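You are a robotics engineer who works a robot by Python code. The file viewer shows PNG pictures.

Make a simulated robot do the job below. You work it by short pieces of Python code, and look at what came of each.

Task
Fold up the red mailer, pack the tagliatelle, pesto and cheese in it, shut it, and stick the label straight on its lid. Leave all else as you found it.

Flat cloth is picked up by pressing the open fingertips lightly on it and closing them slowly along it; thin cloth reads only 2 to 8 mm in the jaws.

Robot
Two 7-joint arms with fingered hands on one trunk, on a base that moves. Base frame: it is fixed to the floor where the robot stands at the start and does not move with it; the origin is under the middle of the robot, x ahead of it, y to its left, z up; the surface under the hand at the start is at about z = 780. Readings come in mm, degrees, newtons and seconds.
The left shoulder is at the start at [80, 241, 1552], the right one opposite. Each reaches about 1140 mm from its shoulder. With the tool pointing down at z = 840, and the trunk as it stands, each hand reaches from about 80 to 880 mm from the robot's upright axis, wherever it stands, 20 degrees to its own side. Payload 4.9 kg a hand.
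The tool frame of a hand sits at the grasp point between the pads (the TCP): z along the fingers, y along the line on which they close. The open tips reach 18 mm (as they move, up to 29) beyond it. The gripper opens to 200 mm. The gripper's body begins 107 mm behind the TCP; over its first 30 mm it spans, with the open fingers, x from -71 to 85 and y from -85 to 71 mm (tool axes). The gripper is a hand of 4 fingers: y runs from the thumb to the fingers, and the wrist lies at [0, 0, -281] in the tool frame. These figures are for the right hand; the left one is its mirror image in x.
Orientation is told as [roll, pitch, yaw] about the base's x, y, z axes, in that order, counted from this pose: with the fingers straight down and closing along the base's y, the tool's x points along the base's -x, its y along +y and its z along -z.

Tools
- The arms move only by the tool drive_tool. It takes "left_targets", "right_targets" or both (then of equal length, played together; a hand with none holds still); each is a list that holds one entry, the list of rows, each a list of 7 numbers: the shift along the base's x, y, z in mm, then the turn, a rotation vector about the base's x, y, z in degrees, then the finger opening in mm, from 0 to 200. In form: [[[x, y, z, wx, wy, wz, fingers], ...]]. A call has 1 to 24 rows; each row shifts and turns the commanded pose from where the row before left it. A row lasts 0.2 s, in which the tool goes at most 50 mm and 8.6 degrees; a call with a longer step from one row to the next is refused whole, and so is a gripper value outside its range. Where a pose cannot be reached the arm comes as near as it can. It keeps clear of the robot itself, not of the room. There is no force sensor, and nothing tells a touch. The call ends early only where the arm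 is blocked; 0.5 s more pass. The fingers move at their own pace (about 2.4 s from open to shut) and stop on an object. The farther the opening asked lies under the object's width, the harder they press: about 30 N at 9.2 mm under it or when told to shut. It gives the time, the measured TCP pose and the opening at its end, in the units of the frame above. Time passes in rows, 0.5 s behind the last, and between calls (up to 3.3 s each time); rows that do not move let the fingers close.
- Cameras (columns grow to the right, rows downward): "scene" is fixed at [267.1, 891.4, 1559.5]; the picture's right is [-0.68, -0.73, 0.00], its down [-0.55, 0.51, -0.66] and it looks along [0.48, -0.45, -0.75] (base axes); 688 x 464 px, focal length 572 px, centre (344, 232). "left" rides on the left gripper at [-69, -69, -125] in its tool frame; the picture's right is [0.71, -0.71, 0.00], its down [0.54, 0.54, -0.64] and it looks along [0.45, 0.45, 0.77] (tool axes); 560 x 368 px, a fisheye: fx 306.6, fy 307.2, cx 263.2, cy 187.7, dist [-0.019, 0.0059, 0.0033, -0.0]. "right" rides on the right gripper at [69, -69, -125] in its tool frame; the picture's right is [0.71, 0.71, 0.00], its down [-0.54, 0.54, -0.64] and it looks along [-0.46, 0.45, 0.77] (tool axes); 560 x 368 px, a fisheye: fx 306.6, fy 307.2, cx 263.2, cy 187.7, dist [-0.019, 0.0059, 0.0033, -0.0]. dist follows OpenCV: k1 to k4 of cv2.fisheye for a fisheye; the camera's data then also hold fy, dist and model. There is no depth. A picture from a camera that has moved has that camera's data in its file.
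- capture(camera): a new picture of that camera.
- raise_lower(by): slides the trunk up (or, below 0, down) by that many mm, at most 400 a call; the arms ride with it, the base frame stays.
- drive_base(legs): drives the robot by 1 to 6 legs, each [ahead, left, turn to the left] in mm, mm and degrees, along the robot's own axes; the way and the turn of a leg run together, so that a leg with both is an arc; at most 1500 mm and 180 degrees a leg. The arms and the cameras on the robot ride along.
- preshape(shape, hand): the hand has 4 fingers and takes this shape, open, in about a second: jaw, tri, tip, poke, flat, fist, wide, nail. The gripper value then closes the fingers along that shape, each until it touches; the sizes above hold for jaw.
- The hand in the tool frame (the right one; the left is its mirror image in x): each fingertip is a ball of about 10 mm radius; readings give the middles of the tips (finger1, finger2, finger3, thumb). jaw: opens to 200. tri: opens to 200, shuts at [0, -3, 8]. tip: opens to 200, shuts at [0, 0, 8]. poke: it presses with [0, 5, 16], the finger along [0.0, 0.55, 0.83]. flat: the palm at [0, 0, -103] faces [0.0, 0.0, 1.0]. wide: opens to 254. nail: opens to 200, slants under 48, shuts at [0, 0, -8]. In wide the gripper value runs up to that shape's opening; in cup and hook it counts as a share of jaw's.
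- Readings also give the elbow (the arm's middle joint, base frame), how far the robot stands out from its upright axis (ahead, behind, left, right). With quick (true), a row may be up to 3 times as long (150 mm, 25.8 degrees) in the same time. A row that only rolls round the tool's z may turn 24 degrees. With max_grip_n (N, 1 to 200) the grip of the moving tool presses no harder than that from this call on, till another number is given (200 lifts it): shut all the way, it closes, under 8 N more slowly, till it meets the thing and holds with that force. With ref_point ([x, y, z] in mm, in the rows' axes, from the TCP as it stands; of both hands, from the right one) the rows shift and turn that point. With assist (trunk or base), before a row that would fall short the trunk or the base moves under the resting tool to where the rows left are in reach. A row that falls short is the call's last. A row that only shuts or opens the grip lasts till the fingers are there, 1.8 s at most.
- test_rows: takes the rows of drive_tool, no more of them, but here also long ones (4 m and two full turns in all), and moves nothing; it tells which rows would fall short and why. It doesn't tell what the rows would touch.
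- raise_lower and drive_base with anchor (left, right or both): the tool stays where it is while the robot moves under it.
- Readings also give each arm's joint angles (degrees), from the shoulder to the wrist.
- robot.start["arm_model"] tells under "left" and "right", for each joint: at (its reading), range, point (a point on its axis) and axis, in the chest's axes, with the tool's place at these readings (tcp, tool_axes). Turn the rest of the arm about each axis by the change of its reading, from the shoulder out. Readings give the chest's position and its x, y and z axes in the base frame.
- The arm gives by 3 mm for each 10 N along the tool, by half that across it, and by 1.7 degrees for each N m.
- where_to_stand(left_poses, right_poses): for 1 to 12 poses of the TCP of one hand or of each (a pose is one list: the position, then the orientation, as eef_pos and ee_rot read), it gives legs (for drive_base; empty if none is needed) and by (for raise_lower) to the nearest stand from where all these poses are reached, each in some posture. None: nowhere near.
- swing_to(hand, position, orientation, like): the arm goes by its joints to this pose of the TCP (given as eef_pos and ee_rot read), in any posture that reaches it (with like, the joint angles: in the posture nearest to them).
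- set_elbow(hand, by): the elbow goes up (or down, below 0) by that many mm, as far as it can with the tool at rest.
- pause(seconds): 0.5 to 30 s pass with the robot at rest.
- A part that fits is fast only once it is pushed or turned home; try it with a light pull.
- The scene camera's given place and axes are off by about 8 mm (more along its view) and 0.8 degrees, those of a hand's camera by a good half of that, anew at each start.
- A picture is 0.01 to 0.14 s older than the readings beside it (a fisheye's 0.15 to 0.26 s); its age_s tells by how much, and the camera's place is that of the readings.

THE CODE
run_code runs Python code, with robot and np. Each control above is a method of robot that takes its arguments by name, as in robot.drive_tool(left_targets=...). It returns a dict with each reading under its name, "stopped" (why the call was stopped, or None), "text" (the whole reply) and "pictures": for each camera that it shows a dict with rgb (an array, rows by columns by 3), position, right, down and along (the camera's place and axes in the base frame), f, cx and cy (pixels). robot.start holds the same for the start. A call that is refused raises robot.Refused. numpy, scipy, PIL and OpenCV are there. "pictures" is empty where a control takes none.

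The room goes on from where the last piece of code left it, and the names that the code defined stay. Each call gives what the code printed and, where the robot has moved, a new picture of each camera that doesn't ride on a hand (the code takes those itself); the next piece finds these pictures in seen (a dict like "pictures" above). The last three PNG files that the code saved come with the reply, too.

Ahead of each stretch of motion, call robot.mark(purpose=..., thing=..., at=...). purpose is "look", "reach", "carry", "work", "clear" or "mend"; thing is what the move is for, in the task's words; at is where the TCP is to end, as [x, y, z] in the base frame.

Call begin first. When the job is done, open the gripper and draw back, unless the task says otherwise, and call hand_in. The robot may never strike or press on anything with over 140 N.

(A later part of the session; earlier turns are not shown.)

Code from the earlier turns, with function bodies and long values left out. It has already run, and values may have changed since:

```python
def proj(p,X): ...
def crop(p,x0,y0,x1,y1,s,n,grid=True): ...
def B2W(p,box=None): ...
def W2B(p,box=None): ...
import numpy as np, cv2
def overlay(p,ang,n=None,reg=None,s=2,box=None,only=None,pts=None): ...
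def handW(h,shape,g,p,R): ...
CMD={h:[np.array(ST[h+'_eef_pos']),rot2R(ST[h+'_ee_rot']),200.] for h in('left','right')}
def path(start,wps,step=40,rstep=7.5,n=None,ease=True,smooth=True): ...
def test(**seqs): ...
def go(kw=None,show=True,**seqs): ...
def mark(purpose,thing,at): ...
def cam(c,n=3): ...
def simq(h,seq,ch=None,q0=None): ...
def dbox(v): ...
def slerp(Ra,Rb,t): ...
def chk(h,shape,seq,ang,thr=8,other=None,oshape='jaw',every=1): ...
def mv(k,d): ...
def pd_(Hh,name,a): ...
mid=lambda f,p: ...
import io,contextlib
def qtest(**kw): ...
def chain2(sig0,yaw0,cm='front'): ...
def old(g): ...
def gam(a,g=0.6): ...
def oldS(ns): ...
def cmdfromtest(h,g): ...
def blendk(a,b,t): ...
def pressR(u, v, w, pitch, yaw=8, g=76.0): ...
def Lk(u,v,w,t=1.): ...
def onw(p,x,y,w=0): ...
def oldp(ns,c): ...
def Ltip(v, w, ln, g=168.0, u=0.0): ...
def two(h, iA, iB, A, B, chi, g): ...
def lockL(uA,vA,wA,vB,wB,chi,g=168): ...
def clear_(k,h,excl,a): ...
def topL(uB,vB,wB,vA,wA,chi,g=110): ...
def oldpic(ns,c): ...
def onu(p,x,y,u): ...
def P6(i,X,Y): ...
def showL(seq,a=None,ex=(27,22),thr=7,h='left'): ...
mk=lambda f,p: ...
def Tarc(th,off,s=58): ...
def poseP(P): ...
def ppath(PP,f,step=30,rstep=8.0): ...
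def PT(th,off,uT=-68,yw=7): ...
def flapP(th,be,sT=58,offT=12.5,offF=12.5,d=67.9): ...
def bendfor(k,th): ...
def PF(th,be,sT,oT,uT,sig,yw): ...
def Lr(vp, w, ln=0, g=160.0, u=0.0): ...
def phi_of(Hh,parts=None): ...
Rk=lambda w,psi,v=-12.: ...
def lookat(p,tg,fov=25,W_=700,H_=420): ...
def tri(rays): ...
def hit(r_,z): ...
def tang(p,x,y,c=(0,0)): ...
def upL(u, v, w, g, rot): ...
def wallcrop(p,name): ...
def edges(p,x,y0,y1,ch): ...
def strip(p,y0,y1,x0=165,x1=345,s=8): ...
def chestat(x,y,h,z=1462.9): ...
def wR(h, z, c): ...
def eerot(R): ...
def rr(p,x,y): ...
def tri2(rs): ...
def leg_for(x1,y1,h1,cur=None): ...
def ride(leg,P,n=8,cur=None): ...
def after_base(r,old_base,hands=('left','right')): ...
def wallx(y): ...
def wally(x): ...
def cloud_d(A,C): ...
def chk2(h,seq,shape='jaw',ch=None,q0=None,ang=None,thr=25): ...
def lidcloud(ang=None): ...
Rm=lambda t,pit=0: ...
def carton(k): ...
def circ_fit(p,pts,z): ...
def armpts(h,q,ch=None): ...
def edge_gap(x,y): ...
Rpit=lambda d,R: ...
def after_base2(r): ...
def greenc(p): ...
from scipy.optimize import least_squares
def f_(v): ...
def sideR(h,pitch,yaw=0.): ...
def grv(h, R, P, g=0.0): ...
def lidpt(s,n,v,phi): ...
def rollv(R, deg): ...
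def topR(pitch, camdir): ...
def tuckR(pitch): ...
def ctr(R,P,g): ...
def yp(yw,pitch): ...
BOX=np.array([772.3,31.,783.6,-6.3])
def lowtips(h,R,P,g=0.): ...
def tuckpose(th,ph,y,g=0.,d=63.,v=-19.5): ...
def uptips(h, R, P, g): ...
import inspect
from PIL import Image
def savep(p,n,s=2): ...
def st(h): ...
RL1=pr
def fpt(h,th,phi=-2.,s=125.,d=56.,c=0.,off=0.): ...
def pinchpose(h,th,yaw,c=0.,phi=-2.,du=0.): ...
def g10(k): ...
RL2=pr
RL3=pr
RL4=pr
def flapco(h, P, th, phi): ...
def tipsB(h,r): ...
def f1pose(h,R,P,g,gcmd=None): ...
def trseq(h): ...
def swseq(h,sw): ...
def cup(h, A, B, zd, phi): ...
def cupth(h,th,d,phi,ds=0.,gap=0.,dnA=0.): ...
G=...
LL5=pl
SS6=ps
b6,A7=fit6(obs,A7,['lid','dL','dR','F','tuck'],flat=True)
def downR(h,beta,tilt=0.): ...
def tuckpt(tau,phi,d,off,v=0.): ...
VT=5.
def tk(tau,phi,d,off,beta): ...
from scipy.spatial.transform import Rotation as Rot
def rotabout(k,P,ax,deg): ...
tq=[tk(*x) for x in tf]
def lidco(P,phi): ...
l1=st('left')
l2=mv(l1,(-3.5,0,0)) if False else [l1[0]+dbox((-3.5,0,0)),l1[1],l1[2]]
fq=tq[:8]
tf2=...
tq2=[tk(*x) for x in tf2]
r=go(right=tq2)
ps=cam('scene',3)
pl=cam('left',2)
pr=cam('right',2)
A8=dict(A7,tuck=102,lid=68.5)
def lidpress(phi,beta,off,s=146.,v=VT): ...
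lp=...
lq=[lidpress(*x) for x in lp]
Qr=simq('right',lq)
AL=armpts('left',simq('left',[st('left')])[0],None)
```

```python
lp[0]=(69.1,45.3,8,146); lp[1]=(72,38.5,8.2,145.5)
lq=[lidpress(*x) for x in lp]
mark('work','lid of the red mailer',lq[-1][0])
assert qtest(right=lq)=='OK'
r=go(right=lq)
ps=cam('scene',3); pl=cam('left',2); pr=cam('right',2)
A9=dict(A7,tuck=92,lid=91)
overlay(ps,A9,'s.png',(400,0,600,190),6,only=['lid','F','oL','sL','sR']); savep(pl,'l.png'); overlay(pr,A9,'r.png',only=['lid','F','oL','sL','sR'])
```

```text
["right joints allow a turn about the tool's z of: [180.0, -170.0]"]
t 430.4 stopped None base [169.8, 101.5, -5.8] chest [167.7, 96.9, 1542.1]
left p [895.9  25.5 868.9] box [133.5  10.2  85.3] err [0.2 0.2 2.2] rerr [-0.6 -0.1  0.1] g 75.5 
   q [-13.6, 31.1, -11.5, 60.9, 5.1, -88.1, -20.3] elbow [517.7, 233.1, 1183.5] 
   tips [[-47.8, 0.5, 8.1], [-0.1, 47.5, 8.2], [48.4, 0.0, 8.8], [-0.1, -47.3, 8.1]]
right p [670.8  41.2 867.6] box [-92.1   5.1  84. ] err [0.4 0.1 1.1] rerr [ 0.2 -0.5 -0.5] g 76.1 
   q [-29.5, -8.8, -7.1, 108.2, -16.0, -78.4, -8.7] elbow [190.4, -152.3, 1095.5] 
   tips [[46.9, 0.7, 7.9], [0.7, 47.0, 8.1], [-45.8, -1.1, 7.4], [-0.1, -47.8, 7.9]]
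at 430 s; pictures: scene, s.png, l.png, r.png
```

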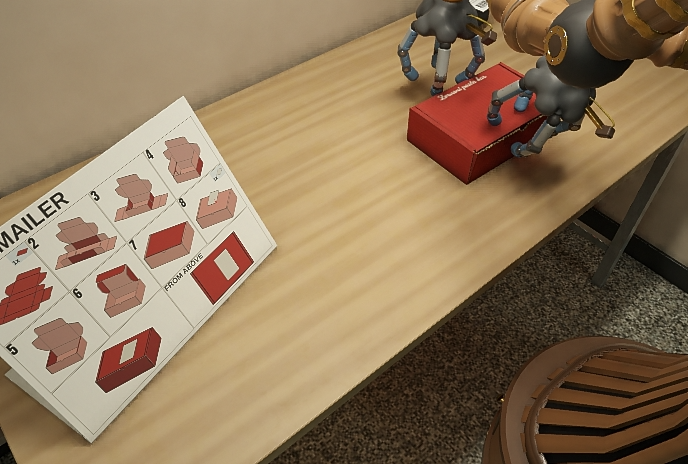

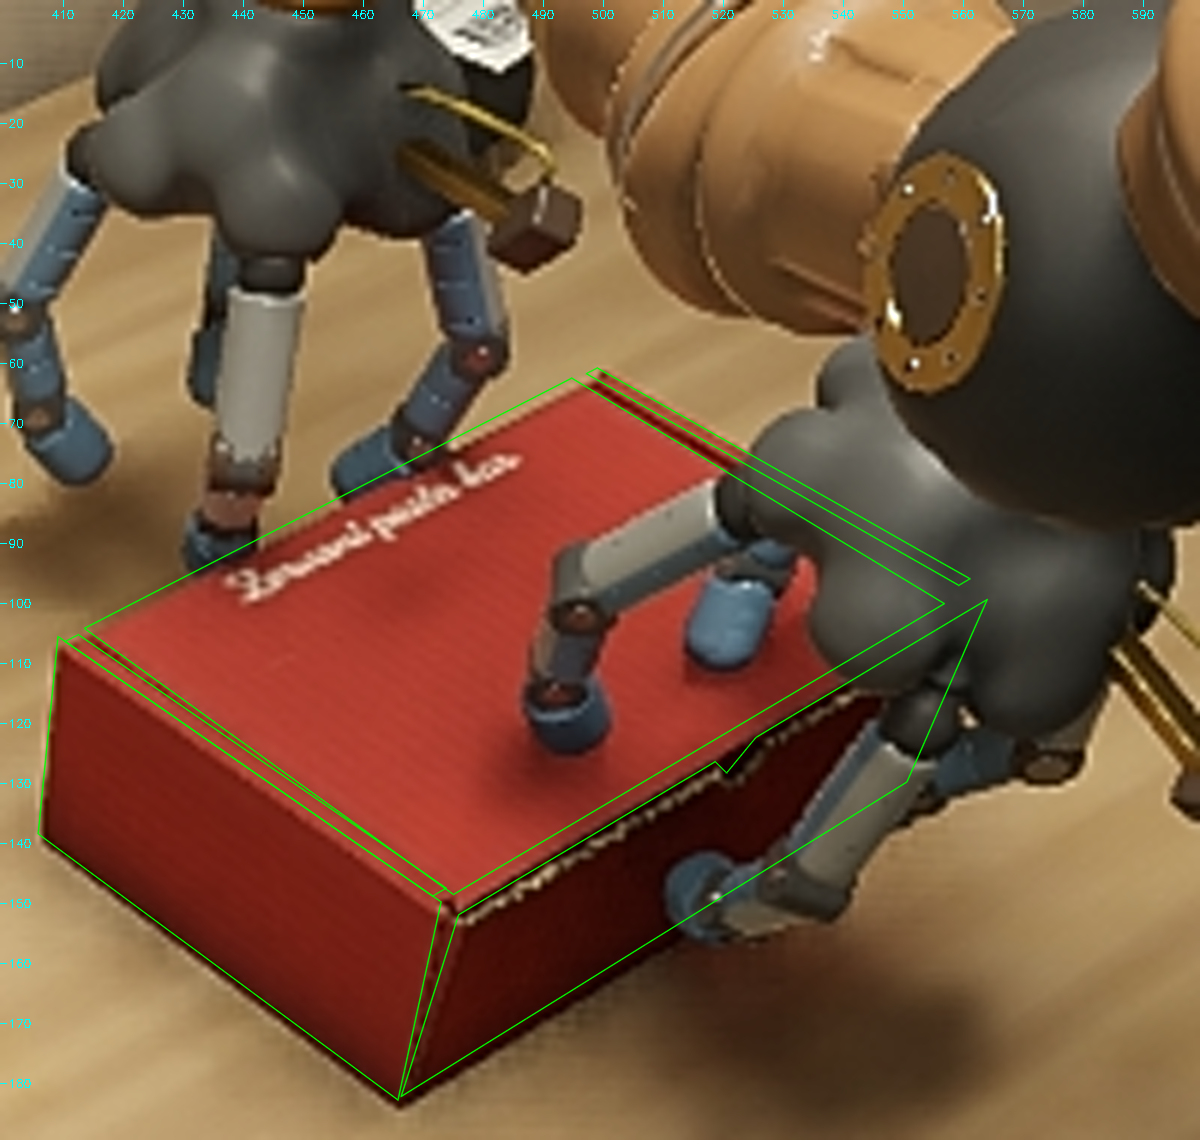

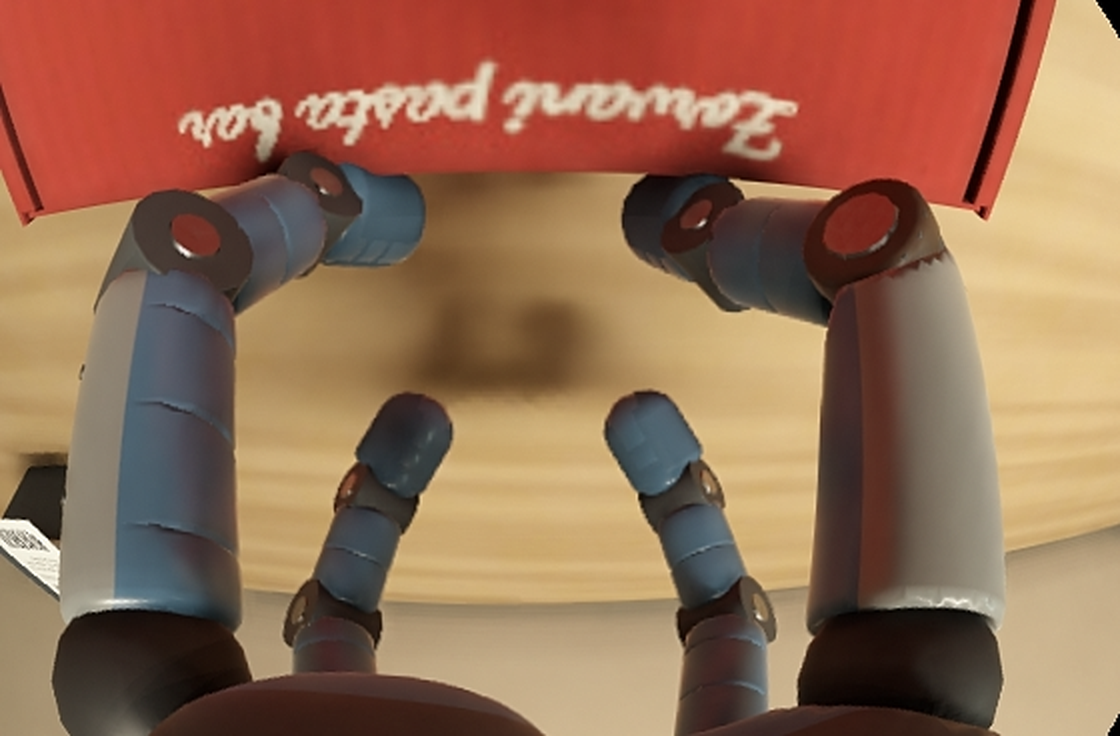

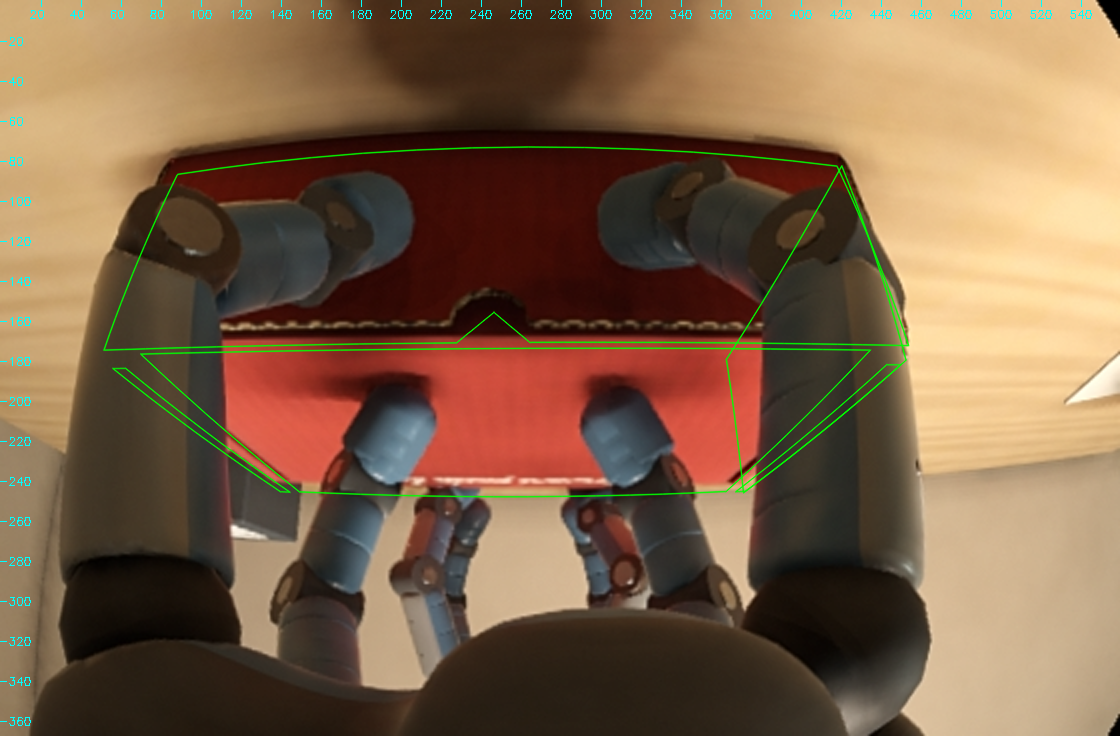

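```python
LL9=pl; SS9=ps
def cr(p,x0,y0,x1,y1,s):
    crop(p,x0,y0,x1,y1,s,'t.png'); return np.asarray(Image.open('t.png').convert('RGB'))
a=cr(RL3,425,110,545,240,5); b=cr(RL4,425,110,545,240,5)
Image.fromarray(np.hstack([a,b])).save('a.png')
a=cr(RL1,435,205,555,355,5); b=cr(RL2,435,218,555,368,5)
Image.fromarray(np.hstack([a,b])).save('b.png')
a=cr(LL5,70,0,160,100,7); b=cr(SS6,420,0,510,100,7)
Image.fromarray(np.hstack([a,b])).save('c.png')
import os; os.remove('t.png')
```

```text
at 430 s; pictures: a.png, b.png, c.png
```

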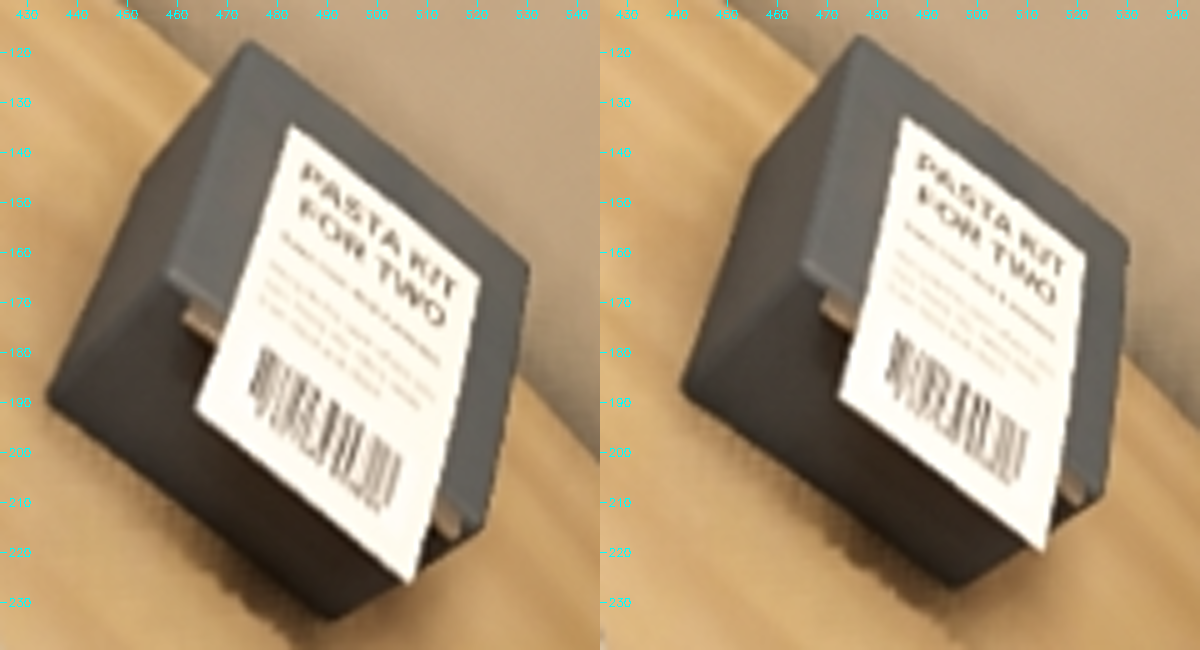

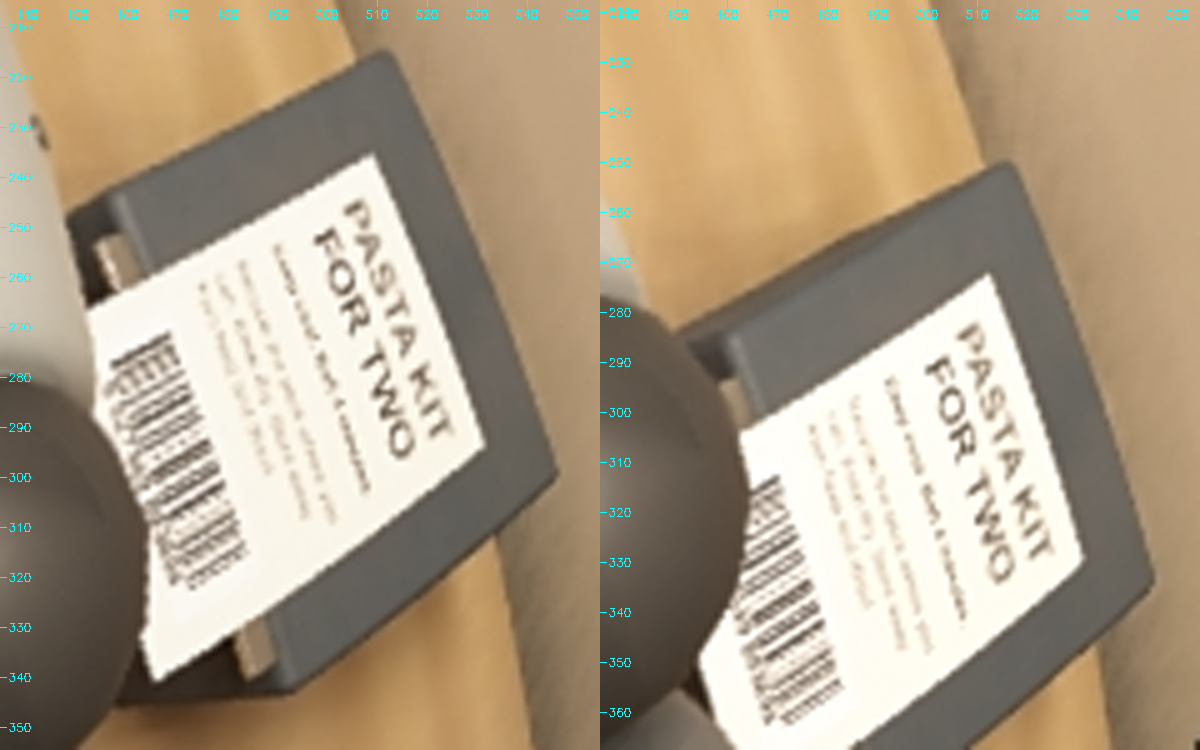

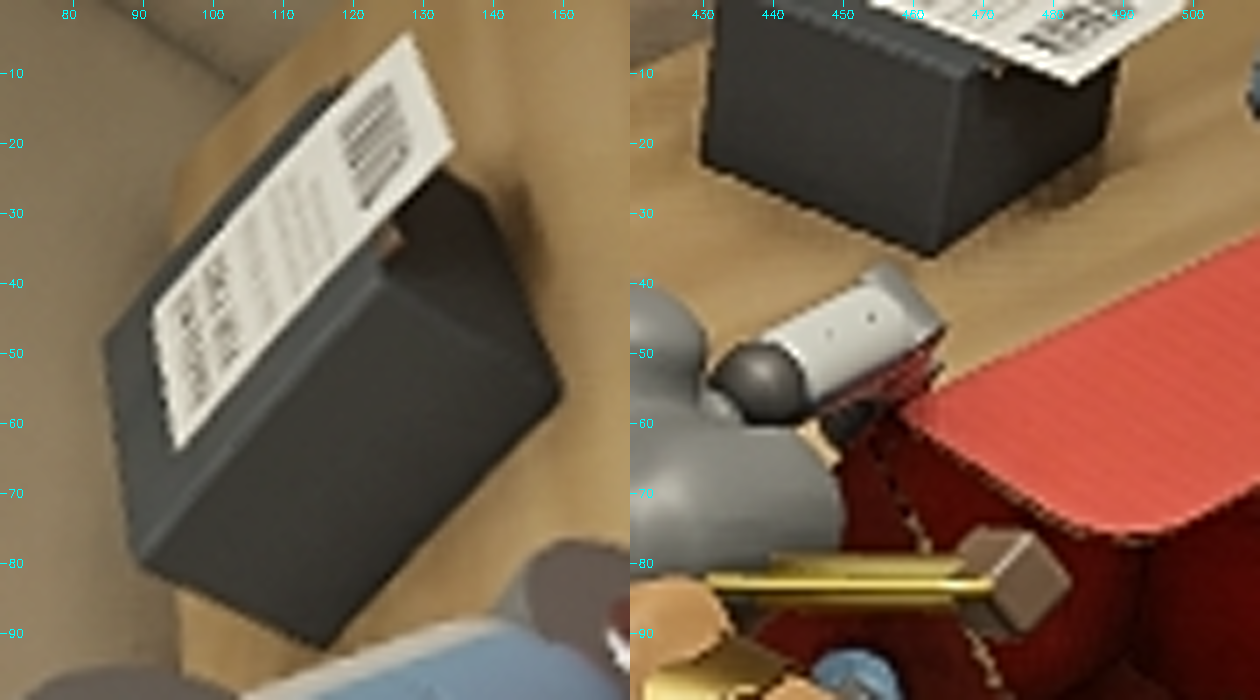

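```python
def px(x0,y0,s,X,Y): return (X/s+x0-.5,Y/s+y0-.5)
V={'RL3':(RL3,425,110,5),'RL4':(RL4,425,110,5),'RL1':(RL1,435,205,5),'RL2':(RL2,435,218,5),'LL5':(LL5,70,0,7),'S':(SS6,420,0,7)}
PT={'BL':dict(RL3=(290,125),RL4=(303,116),RL1=(374,152),RL2=(390,272),LL5=(177,452)),
'BR':dict(RL3=(481,277),RL4=(486,254),RL1=(487,445),RL2=(485,559),LL5=(151,312)),
'FR':dict(RL3=(410,583),RL4=(444,552),RL1=(158,682),LL5=(410,30)),
'FL':dict(RL3=(195,409),RL4=(238,397),LL5=(456,146),S=(444,86)),
'pBL':dict(RL3=(249,38),RL4=(259,32),RL1=(386,45),RL2=(411,157),LL5=(137,565)),
'pBR':dict(RL3=(531,265),RL4=(530,243),RL1=(561,478),RL2=(557,586),LL5=(102,345)),
'pFR':dict(RL3=(485,530),RL4=(505,497),RL1=(290,696)),
'pFL':dict(RL3=(165,272),RL4=(202,266),RL1=(112,188),RL2=(128,336),LL5=(378,267),S=(330,75)),
'bFL':dict(RL3=(47,397),RL4=(82,387),LL5=(566,392),S=(301,260)),
'bFR':dict(RL3=(333,622),RL4=(358,591),S=(480,135)),
'bBL':dict(LL5=(323,652),S=(69,162))}
P3={}
for k,d in PT.items():
    ob=[(V[v][0],np.array(px(*V[v][1:],*xy))) for v,xy in d.items()]
    so=least_squares(lambda X:np.concatenate([np.ravel(proj(p,X))-q for p,q in ob]),[1100,-300,860.])
    P3[k]=so.x; print(k,so.x.round(1),np.linalg.norm(so.fun.reshape(-1,2),axis=1).round(1))
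for a,b in (('BL','BR'),('FL','FR'),('BL','FL'),('BR','FR'),('pBL','pBR'),('pFL','pFR'),('pBL','pFL'),('bFL','bFR'),('bFL','bBL')):
    d=P3[a]-P3[b]; print(a,b,np.linalg.norm(d).round(1),np.degrees(np.arctan2(d[1],d[0])).round(1),d[2].round(1))
```

```text
BL [1122.5 -277.6  855.1] [0.4 0.7 1.  1.  0.5]
BR [1128.8 -354.6  855.2] [0.2 1.  1.3 1.3 0.4]
FR [1013.9 -363.4  854.2] [0.8 1.  0.9 0.5]
FL [1006.8 -285.5  855.1] [0.2 0.8 0.3 1.4]
pBL [1145.8 -254.7  853.6] [0.5 1.  0.8 0.9 0.6]
pBR [1157.6 -374.6  851.7] [0.2 0.5 1.  0.9 0.4]
pFR [1049.6 -382.4  852.2] [0.5 1.1 1.1]
pFL [1038.  -262.9  855.1] [0.4 0.6 0.8 0.5 0.9 1. ]
bFL [1039.1 -262.8  783.8] [0.4 1.2 0.9 1.5]
bFR [1044.9 -378.3  786.8] [0.  0.6 1.1]
bBL [1155.7 -271.7  769.7] [0.1 0.1]
BL BR 77.2 94.6 -0.1
FL FR 78.3 95.2 0.9
BL FL 116.0 3.9 0.0
BR FR 115.3 4.4 1.0
pBL pBR 120.5 95.6 1.9
pFL pFR 120.1 95.5 3.0
pBL pFL 108.1 4.3 -1.6
bFL bFR 115.7 92.9 -3.0
bFL bBL 117.8 175.6 14.2
at 430 s; pictures: none, as the robot has not moved
```

```python
import cv2
psA=cam('scene',12)
crop(psA,80,160,280,410,5,'a.png')
im=np.clip(psA['rgb'],0,255).astype(np.uint8)
src=np.float32([[190.3,273.3],[234.5,231.3],[254,262.8],[212.8,304]])
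Hm=cv2.getPerspectiveTransform(src,np.float32([[50,50],[50+798,50],[50+798,50+522],[50,50+522]]))
Image.fromarray(cv2.warpPerspective(im,Hm,(900,620),flags=cv2.INTER_CUBIC)).save('b.png')
# the lid from above, from the left camera
us=np.arange(100,-100,-0.25); vs=np.arange(140,-140,-0.25)
U,Vv=np.meshgrid(us,vs,indexing='ij'); Pw=np.array([B2W((0,0,84.3))])+U.reshape(-1,1)*dbox((1,0,0))+Vv.reshape(-1,1)*dbox((0,1,0))
q=proj(LL9,Pw).reshape(U.shape+(2,)).astype(np.float32)
Image.fromarray(cv2.remap(np.clip(LL9['rgb'],0,255).astype(np.uint8),q[...,0],q[...,1],cv2.INTER_CUBIC)[:400]).save('c.png')
```

```text
at 430 s; pictures: a.png, b.png, c.png
```

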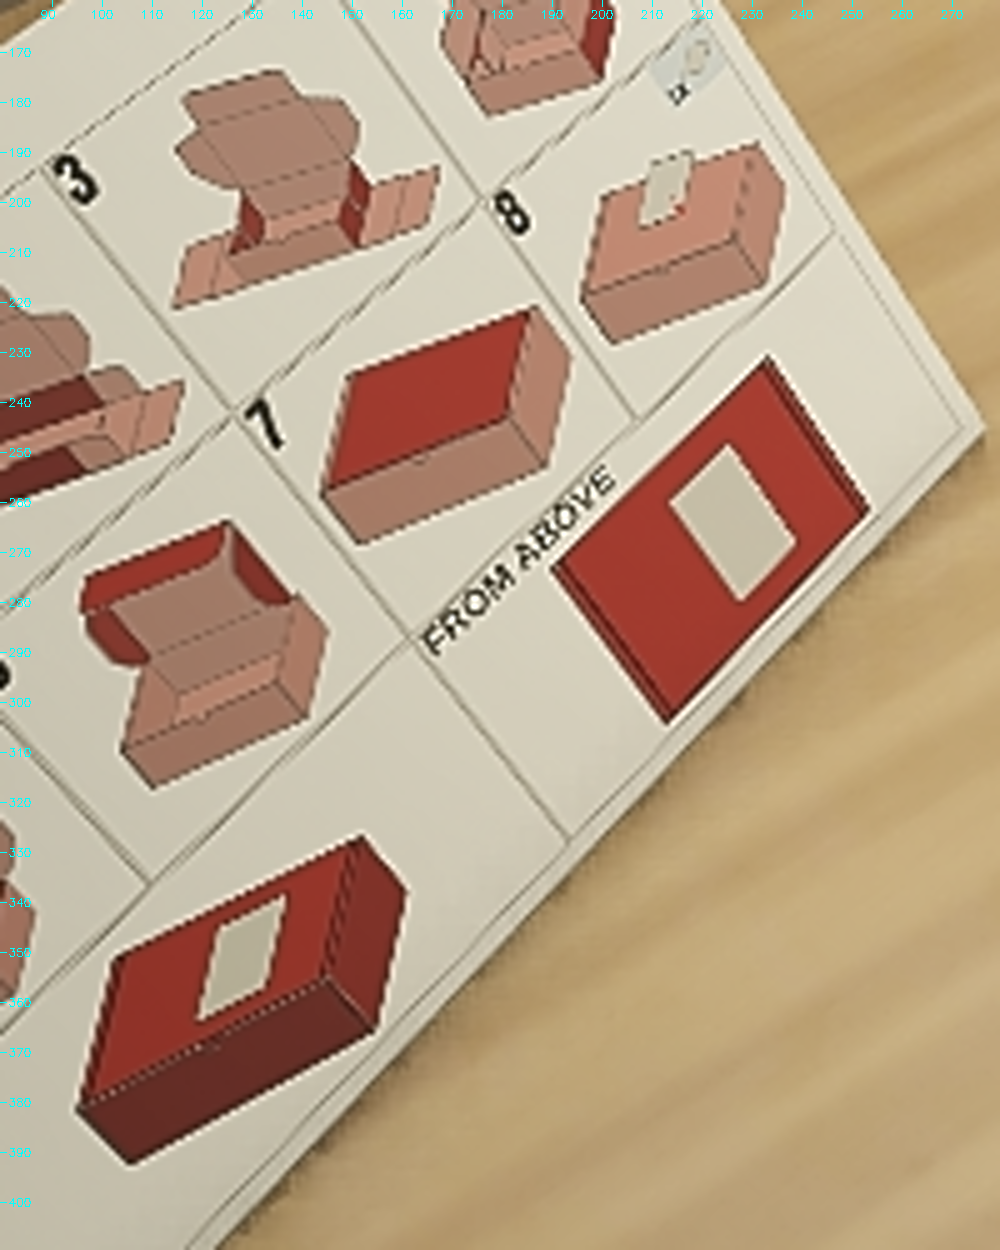

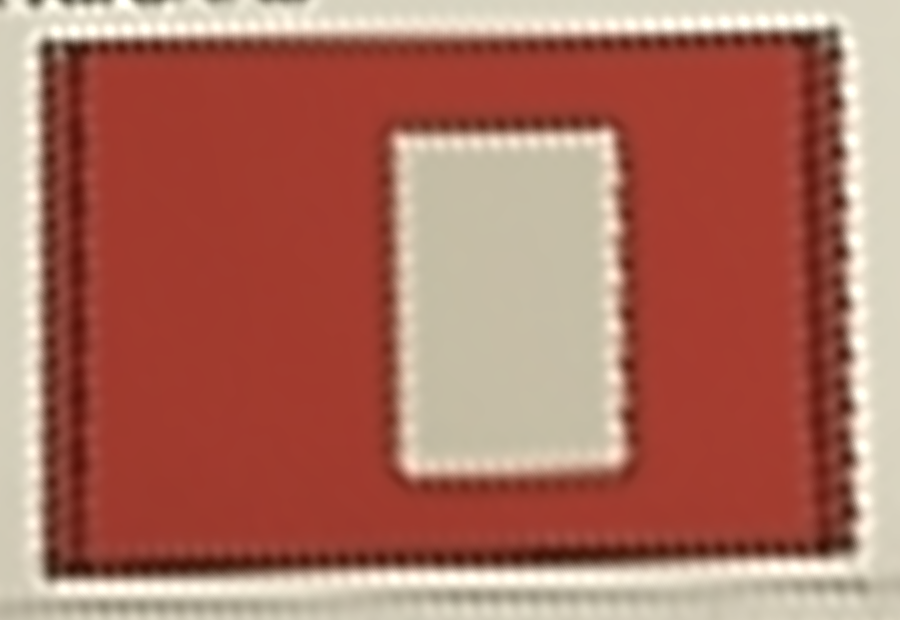

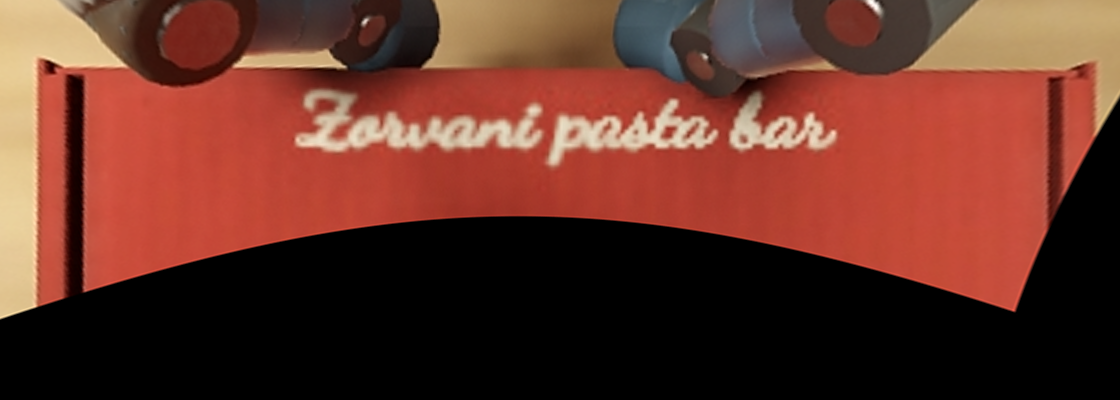

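```python
k0=st('right')
k1=[k0[0]+dbox((0,0,-2)),k0[1],G]; k2=[k0[0]+dbox((0,0,-3.5)),k0[1],G]
mark('work','lid of the red mailer',k2[0])
r=go(right=[k1,k2])
ps=cam('scene',2); pr=cam('right',2)
crop(ps,400,50,600,190,6,'a.png'); RP=pr
up=[[k0[0]+dbox(d),k0[1],G] for d in ((0,0,1),(-1,0,9),(-3,-2,22),(-5,-6,36))]
mark('clear','lid of the red mailer',up[-1][0])
r=go(right=up)
ps=cam('scene',3); pr=cam('right',2)
crop(ps,400,50,600,190,6,'b.png'); 
Image.fromarray(np.vstack([np.clip(p['rgb'][:260],0,255).astype(np.uint8) for p in (RP,pr)])).resize((1120,1040),Image.LANCZOS).save('c.png')
```

```text
["right joints allow a turn about the tool's z of: [180.0, -170.0]"]
t 431.2 stopped None base [169.8, 101.5, -5.9] chest [166.2, 97.2, 1544.2]
left p [896.2  25.7 868.4] box [133.8  10.5  84.8] err [0.5 0.4 1.7] rerr [-0.6 -0.1  0.1] g 74.4 
   q [-13.6, 31.1, -11.5, 60.7, 5.1, -88.0, -20.3] elbow [518.7, 230.0, 1183.3] 
   tips [[-47.3, 0.2, 8.4], [-0.1, 47.5, 8.2], [48.4, 0.0, 8.8], [-0.1, -47.3, 8.1]]
right p [670.4  41.5 866.9] box [-92.5   5.4  83.3] err [0.  0.4 3.9] rerr [-0.1 -0.9 -0.7] g 76.2 
   q [-29.6, -8.9, -7.3, 108.0, -16.6, -78.1, -8.3] elbow [187.3, -157.7, 1096.1] 
   tips [[46.9, 0.7, 7.9], [-0.1, 48.0, 8.7], [-47.8, -0.6, 7.9], [-0.1, -47.8, 7.9]]
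["right joints allow a turn about the tool's z of: [190.0, -160.0]"]
t 433.0 stopped None base [169.9, 101.5, -5.8] chest [167.6, 97.2, 1542.4]
left p [895.5  24.8 867.3] box [133.2   9.5  83.7] err [-0.2 -0.5  0.6] rerr [-0.5 -0.3  0.1] g 75.1 
   q [-13.6, 31.0, -11.6, 60.9, 4.9, -88.0, -20.3] elbow [514.0, 234.1, 1180.2] 
   tips [[-47.1, 0.0, 8.1], [-0.1, 47.5, 8.2], [48.4, 0.0, 8.8], [-0.1, -47.3, 8.1]]
right p [664.2  34.1 903.9] box [-98.   -2.6 120.3] err [-0.6 -1.5  1.4] rerr [ 0.2 -0.5 -0.3] g 75.2 
   q [-29.3, -9.3, -7.1, 113.7, -15.6, -83.3, -10.3] elbow [186.8, -155.3, 1094.0] 
   tips [[46.9, 0.7, 7.9], [-0.6, 48.3, 9.4], [-48.4, 0.5, 9.1], [-0.1, -47.8, 7.9]]
at 433 s; pictures: scene, a.png, b.png, c.png
```

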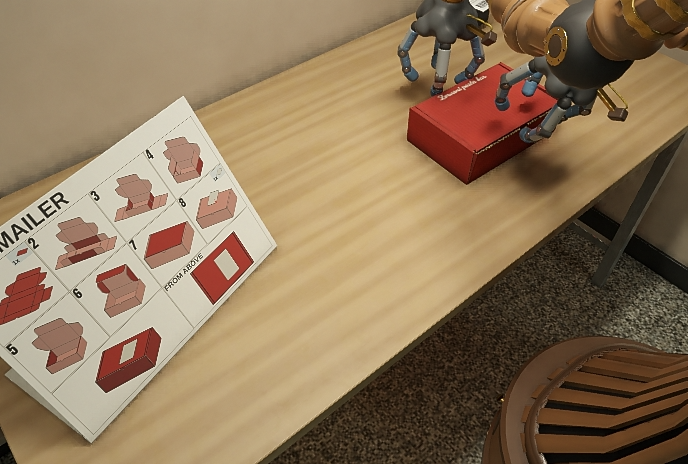

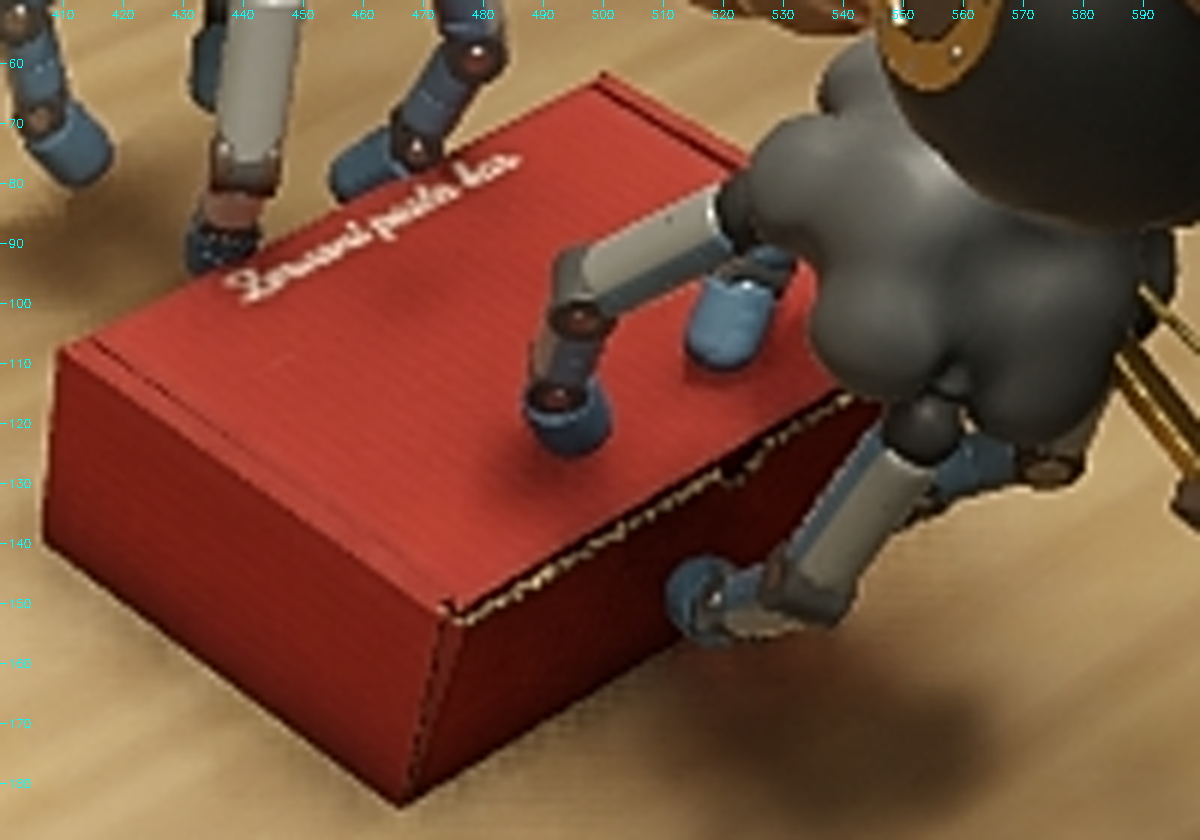

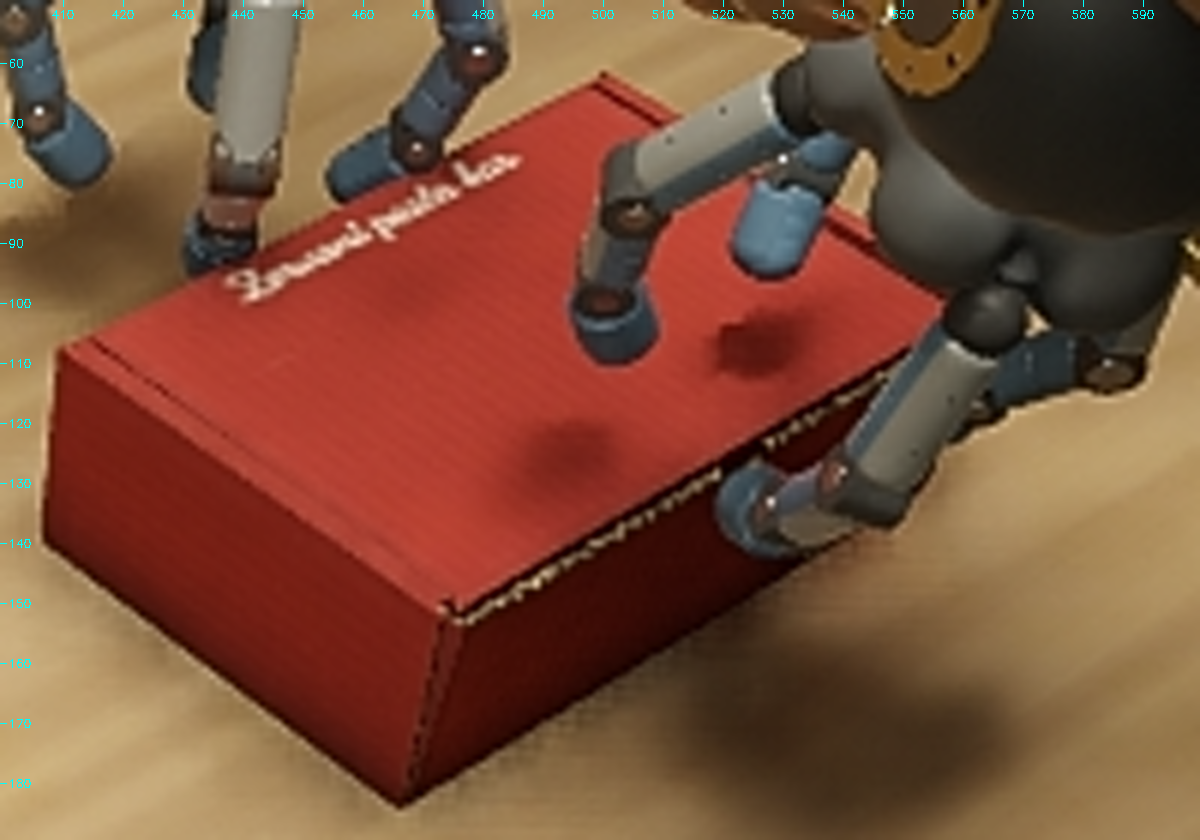

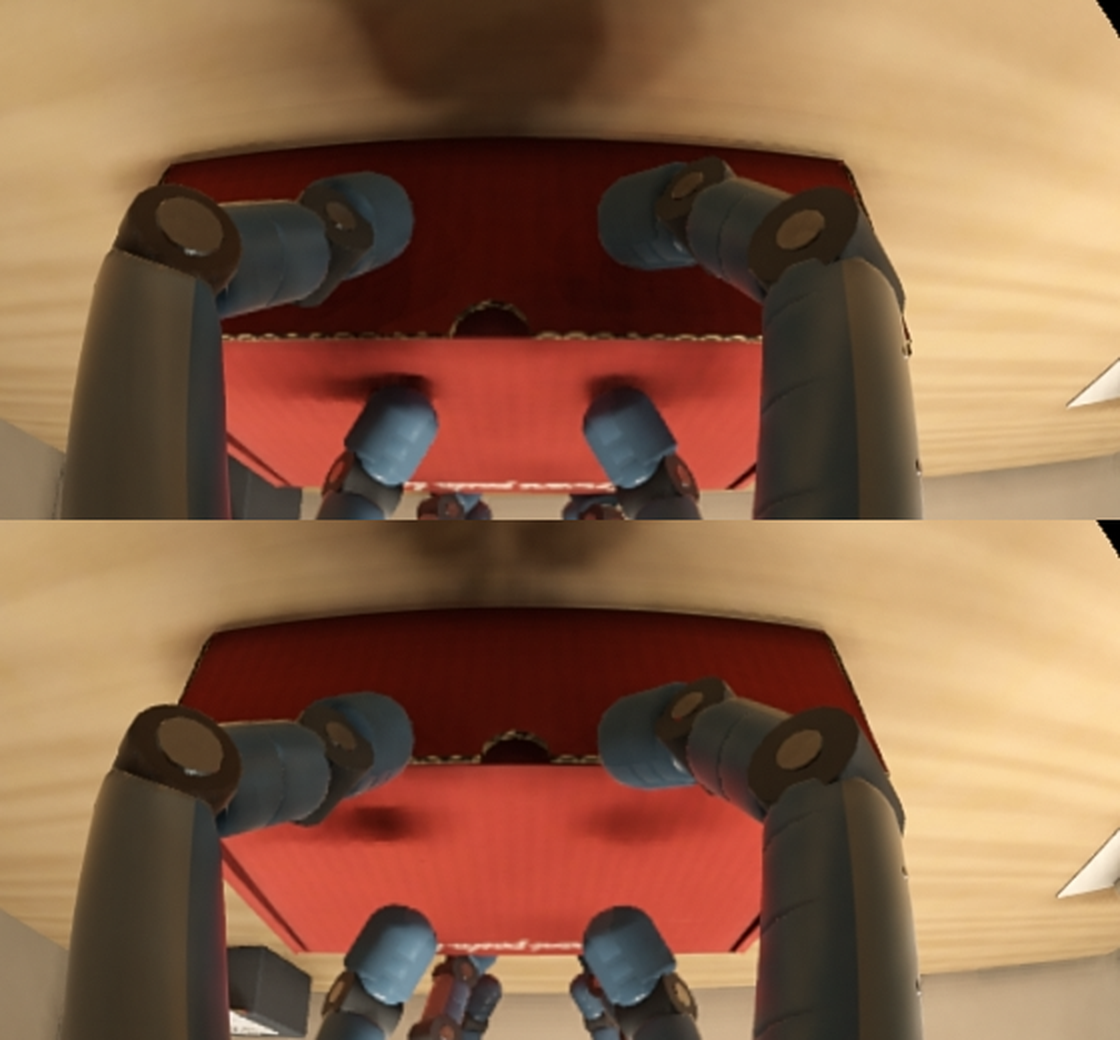

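```python
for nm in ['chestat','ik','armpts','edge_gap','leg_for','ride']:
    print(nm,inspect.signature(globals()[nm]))
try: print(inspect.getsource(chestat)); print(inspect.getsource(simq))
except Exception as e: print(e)
LF=(P3['FL']+P3['FR'])/2; LYAW=4.4; LZ=854.5
def labR(p,yaw):
    a,y=np.radians(p),np.radians(yaw); return wR('right',(np.cos(a)*np.cos(y),np.cos(a)*np.sin(y),-np.sin(a)),(0,0,1))
ld=np.array([np.cos(np.radians(LYAW)),np.sin(np.radians(LYAW)),0])
def labpose(p,inn,dz=0.,g=40.):
    R=labR(p,LYAW); return [np.r_[LF[:2],LZ+dz]+inn*ld-R@np.array([0,0,8.]),R,g]
kpick=labpose(15,11); Rp=labR(21,BOX[3]); kplace=[B2W((-47,-15,123))-Rp@np.array([0,0,8.]),Rp,0.]
print(kpick[0],kplace[0])
w=robot.where_to_stand(right_poses=[list(map(float,np.r_[k[0],eerot(k[1])])) for k in (kpick,kplace,labpose(15,-60,30))])
print(w['text'][:600])
r0=st('right')
mid=[np.array([800,-200,960.]),slerp(r0[1],kpick[1],.6),40.]
sq=path(r0,[mid,labpose(15,-70,15)],n=16)+[labpose(15,-30,3),kpick]
print(qtest(right=sq)); chk2('right',sq,ang=A9,thr=0)
```

```text
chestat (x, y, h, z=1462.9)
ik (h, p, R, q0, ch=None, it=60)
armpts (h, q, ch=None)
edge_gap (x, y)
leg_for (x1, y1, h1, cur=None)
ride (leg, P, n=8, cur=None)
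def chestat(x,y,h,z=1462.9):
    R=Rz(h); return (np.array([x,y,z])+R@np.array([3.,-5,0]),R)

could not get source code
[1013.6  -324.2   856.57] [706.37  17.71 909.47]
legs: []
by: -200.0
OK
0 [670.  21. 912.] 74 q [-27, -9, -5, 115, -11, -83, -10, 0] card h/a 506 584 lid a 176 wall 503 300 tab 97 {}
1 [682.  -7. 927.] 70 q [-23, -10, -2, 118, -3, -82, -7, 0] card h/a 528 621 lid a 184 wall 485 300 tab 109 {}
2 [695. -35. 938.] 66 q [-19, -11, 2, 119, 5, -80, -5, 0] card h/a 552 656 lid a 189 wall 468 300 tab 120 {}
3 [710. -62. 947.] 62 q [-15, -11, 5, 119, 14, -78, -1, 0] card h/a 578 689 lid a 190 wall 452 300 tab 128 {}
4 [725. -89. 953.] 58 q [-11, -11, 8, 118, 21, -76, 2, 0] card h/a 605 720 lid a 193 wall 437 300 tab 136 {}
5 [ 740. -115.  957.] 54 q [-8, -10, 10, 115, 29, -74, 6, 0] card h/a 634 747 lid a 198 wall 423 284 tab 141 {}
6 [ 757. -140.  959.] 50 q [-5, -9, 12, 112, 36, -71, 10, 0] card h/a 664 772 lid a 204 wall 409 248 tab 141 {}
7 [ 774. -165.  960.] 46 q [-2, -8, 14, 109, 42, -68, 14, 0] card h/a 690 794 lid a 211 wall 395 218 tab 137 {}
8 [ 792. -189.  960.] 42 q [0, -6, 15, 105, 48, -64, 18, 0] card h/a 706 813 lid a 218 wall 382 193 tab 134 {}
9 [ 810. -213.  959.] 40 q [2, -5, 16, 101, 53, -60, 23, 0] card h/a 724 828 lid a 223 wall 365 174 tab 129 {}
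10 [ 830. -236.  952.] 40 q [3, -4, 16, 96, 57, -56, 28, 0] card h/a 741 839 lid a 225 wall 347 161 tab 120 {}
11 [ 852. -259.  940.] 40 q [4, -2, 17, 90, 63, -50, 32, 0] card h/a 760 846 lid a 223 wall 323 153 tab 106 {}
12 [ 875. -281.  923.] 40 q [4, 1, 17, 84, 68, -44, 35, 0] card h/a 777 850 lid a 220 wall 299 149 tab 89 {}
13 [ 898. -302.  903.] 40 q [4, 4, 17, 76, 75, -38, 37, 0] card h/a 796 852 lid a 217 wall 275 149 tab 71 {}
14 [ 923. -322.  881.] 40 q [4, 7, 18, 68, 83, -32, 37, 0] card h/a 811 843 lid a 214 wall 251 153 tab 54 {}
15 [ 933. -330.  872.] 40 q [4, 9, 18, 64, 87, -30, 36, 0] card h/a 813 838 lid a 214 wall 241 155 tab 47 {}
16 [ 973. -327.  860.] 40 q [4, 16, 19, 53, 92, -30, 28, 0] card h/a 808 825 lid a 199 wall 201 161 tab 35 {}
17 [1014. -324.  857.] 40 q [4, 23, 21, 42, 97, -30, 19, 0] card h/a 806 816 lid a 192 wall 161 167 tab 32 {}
at 433 s; pictures: scene
```

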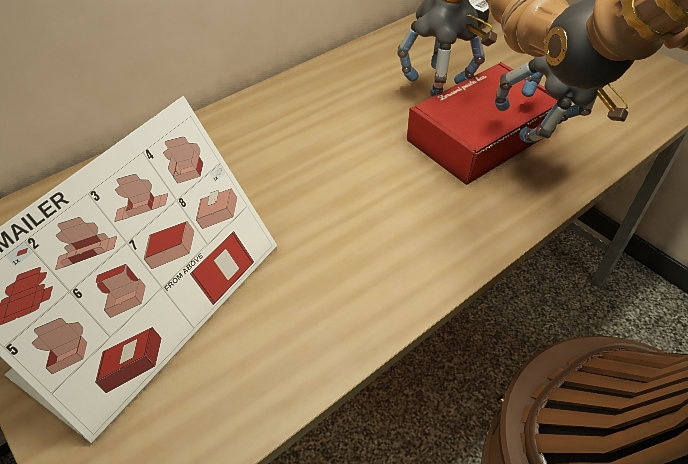

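```python
print(np.degrees(Rot.from_matrix(kpick[1]@r0[1].T).magnitude()))
car=[[np.array([990,-322,900.]),kpick[1],0.],[np.array([850,-180,975.]),slerp(kpick[1],Rp,.6),0.],[kplace[0]+[0,0,35],Rp,0.],kplace,[kplace[0]+dbox((-40,0,0)),Rp,0.]]
tst=sq[1::2]+car
with contextlib.redirect_stdout(io.StringIO()): t=test(right=tst)
print(t['text'][:900])
chk2('right',tst,ang=A9,thr=30)
Q=simq('right',tst)
for q in Q[-4:]:
    A=armpts('right',q,None); print(round(float((np.hypot(A[:,0]-169.9,A[:,1]-101.5)-A[:,3]).min())),end=' ')
```

```text
173.77199934957454
right hand would fall short: row 12, 13, 14 (row 12: the arm would meet the robot's body; short by 83.0 mm and 2.0 degrees; another posture of the arm reaches the last pose; with assist the robot looks for a place from which the rows are in reach)
right fingertips at the last pose, as now bent (base frame): [[683.0, -14.0, 937.0], [659.0, -12.0, 874.0], [666.0, 56.0, 875.0], [689.0, 53.0, 939.0]]
0 [682.  -7. 927.] 70 q [-23, -10, -2, 118, -3, -82, -7, 0] card h/a 528 621 lid a 184 wall 485 300 tab 109 {'F': (26.5, 37)}
1 [710. -62. 947.] 62 q [-15, -11, 5, 119, 14, -78, -1, 0] card h/a 578 689 lid a 190 wall 452 300 tab 128 {}
2 [ 740. -115.  957.] 54 q [-8, -10, 10, 115, 29, -74, 6, 0] card h/a 634 747 lid a 198 wall 423 284 tab 141 {}
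3 [ 774. -165.  960.] 46 q [-2, -8, 14, 109, 42, -68, 14, 0] card h/a 690 794 lid a 211 wall 395 218 tab 137 {}
4 [ 810. -213.  959.] 40 q [2, -5, 16, 101, 53, -60, 23, 0] card h/a 724 828 lid a 223 wall 365 174 tab 129 {}
5 [ 852. -259.  940.] 40 q [4, -2, 16, 90, 63, -50, 32, 0] card h/a 760 846 lid a 223 wall 323 153 tab 106 {}
6 [ 898. -302.  903.] 40 q [5, 4, 17, 76, 75, -38, 37, 0] card h/a 796 852 lid a 217 wall 275 149 tab 71 {}
7 [ 933. -330.  872.] 40 q [4, 9, 17, 64, 87, -30, 36, 0] card h/a 813 839 lid a 214 wall 241 155 tab 47 {}
8 [1014. -324.  857.] 40 q [4, 23, 20, 42, 97, -30, 19, 0] card h/a 806 817 lid a 192 wall 161 167 tab 32 {}
9 [ 990. -322.  900.] 0 q [5, 15, 14, 60, 83, -27, 41, 0] card h/a 808 826 lid a 207 wall 190 167 tab 79 {}
10 [ 850. -180.  975.] 0 q [5, -11, -6, 102, 9, -20, 124, 0] card h/a 681 724 lid a 149 wall 340 300 tab 163 {}
11 [706.  18. 944.] 0 q [37, -38, -41, 107, -41, -9, 152, 0] card h/a 520 576 lid a 151 wall 498 300 tab 138 {}
12 [706.  18. 909.] 0 q [41, -38, -41, 101, -43, -3, 153, 0] card h/a 511 564 lid a 127 wall 498 300 tab 103 {'F': (17.6, 11), 'lid': (19.3, 21), 'tuck': (20.8, 11)}
13 [667.  21. 909.] 0 q [38, -43, -37, 103, -43, 0, 152, 0] card h/a 522 580 lid a 159 wall 538 300 tab 103 {'F': (22.0, 12), 'lid': (26.0, 27), 'tuck': (27.1, 27)}
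179 -13 -19 -23
at 433 s; pictures: scene
```

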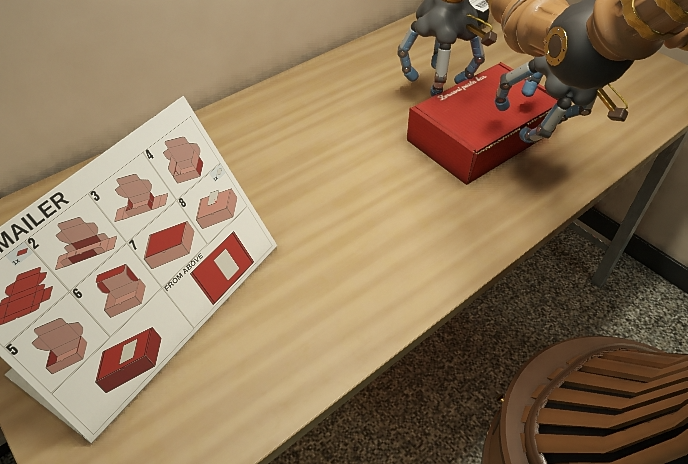

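```python
def carry(n=16): return path([kpick[0]+[-25,-2,40],kpick[1],0.],[[np.array([850,-180,970.]),slerp(kpick[1],Rp,.6),0.],[kplace[0]+[0,-10,35],Rp,0.],kplace],n=n)+[[kplace[0]+dbox((-45,0,0)),Rp,0.]]
cq=carry()
qp=simq('right',sq)[-1]
kLp=lowtips('left',sideR('left',55,0),(35,-15,105))
for (x,y,hd,z) in [(170,101.5,-5.8,1543),(170,101.5,-5.8,1443),(170,101.5,-5.8,1343),(170,101.5,-5.8,1263),(110,108,-5.8,1443),(110,108,-5.8,1363),(60,112,-5.8,1400),(20,116,-5.8,1443),(130,170,-5.8,1363),(120,101,10,1400)]:
    ch=chestat(x,y,hd,z); Q=simq('right',[kpick]+cq,ch,qp)
    cl=[float((np.hypot(A[:,0]-x,A[:,1]-y)-A[:,3]).min()) for A in (armpts('right',q,ch) for q in Q)]
    Ql=simq('left',[kLp],ch,np.array([0,10,0,80,40,-90,20,0.]))
    print((x,y,hd,z),'pick',Q[0].round().astype(int)[:7].tolist(),'place',Q[-2].round().astype(int)[:7].tolist(),'min|J6|',round(min(abs(q[5]) for q in Q)),'trunk',round(min(cl)),'L',Ql[0].round().astype(int)[:7].tolist())
```

```text
Traceback (most recent call last):
  File "code341", line 6, in <module>
    ch=chestat(x,y,hd,z); Q=simq('right',[kpick]+cq,ch,qp)
                            ~~~~^^^^^^^^^^^^^^^^^^^^^^^^^^
ValueError: operands could not be broadcast together with shapes (8,) (7,)
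at 433 s; pictures: none, as the robot has not moved
```

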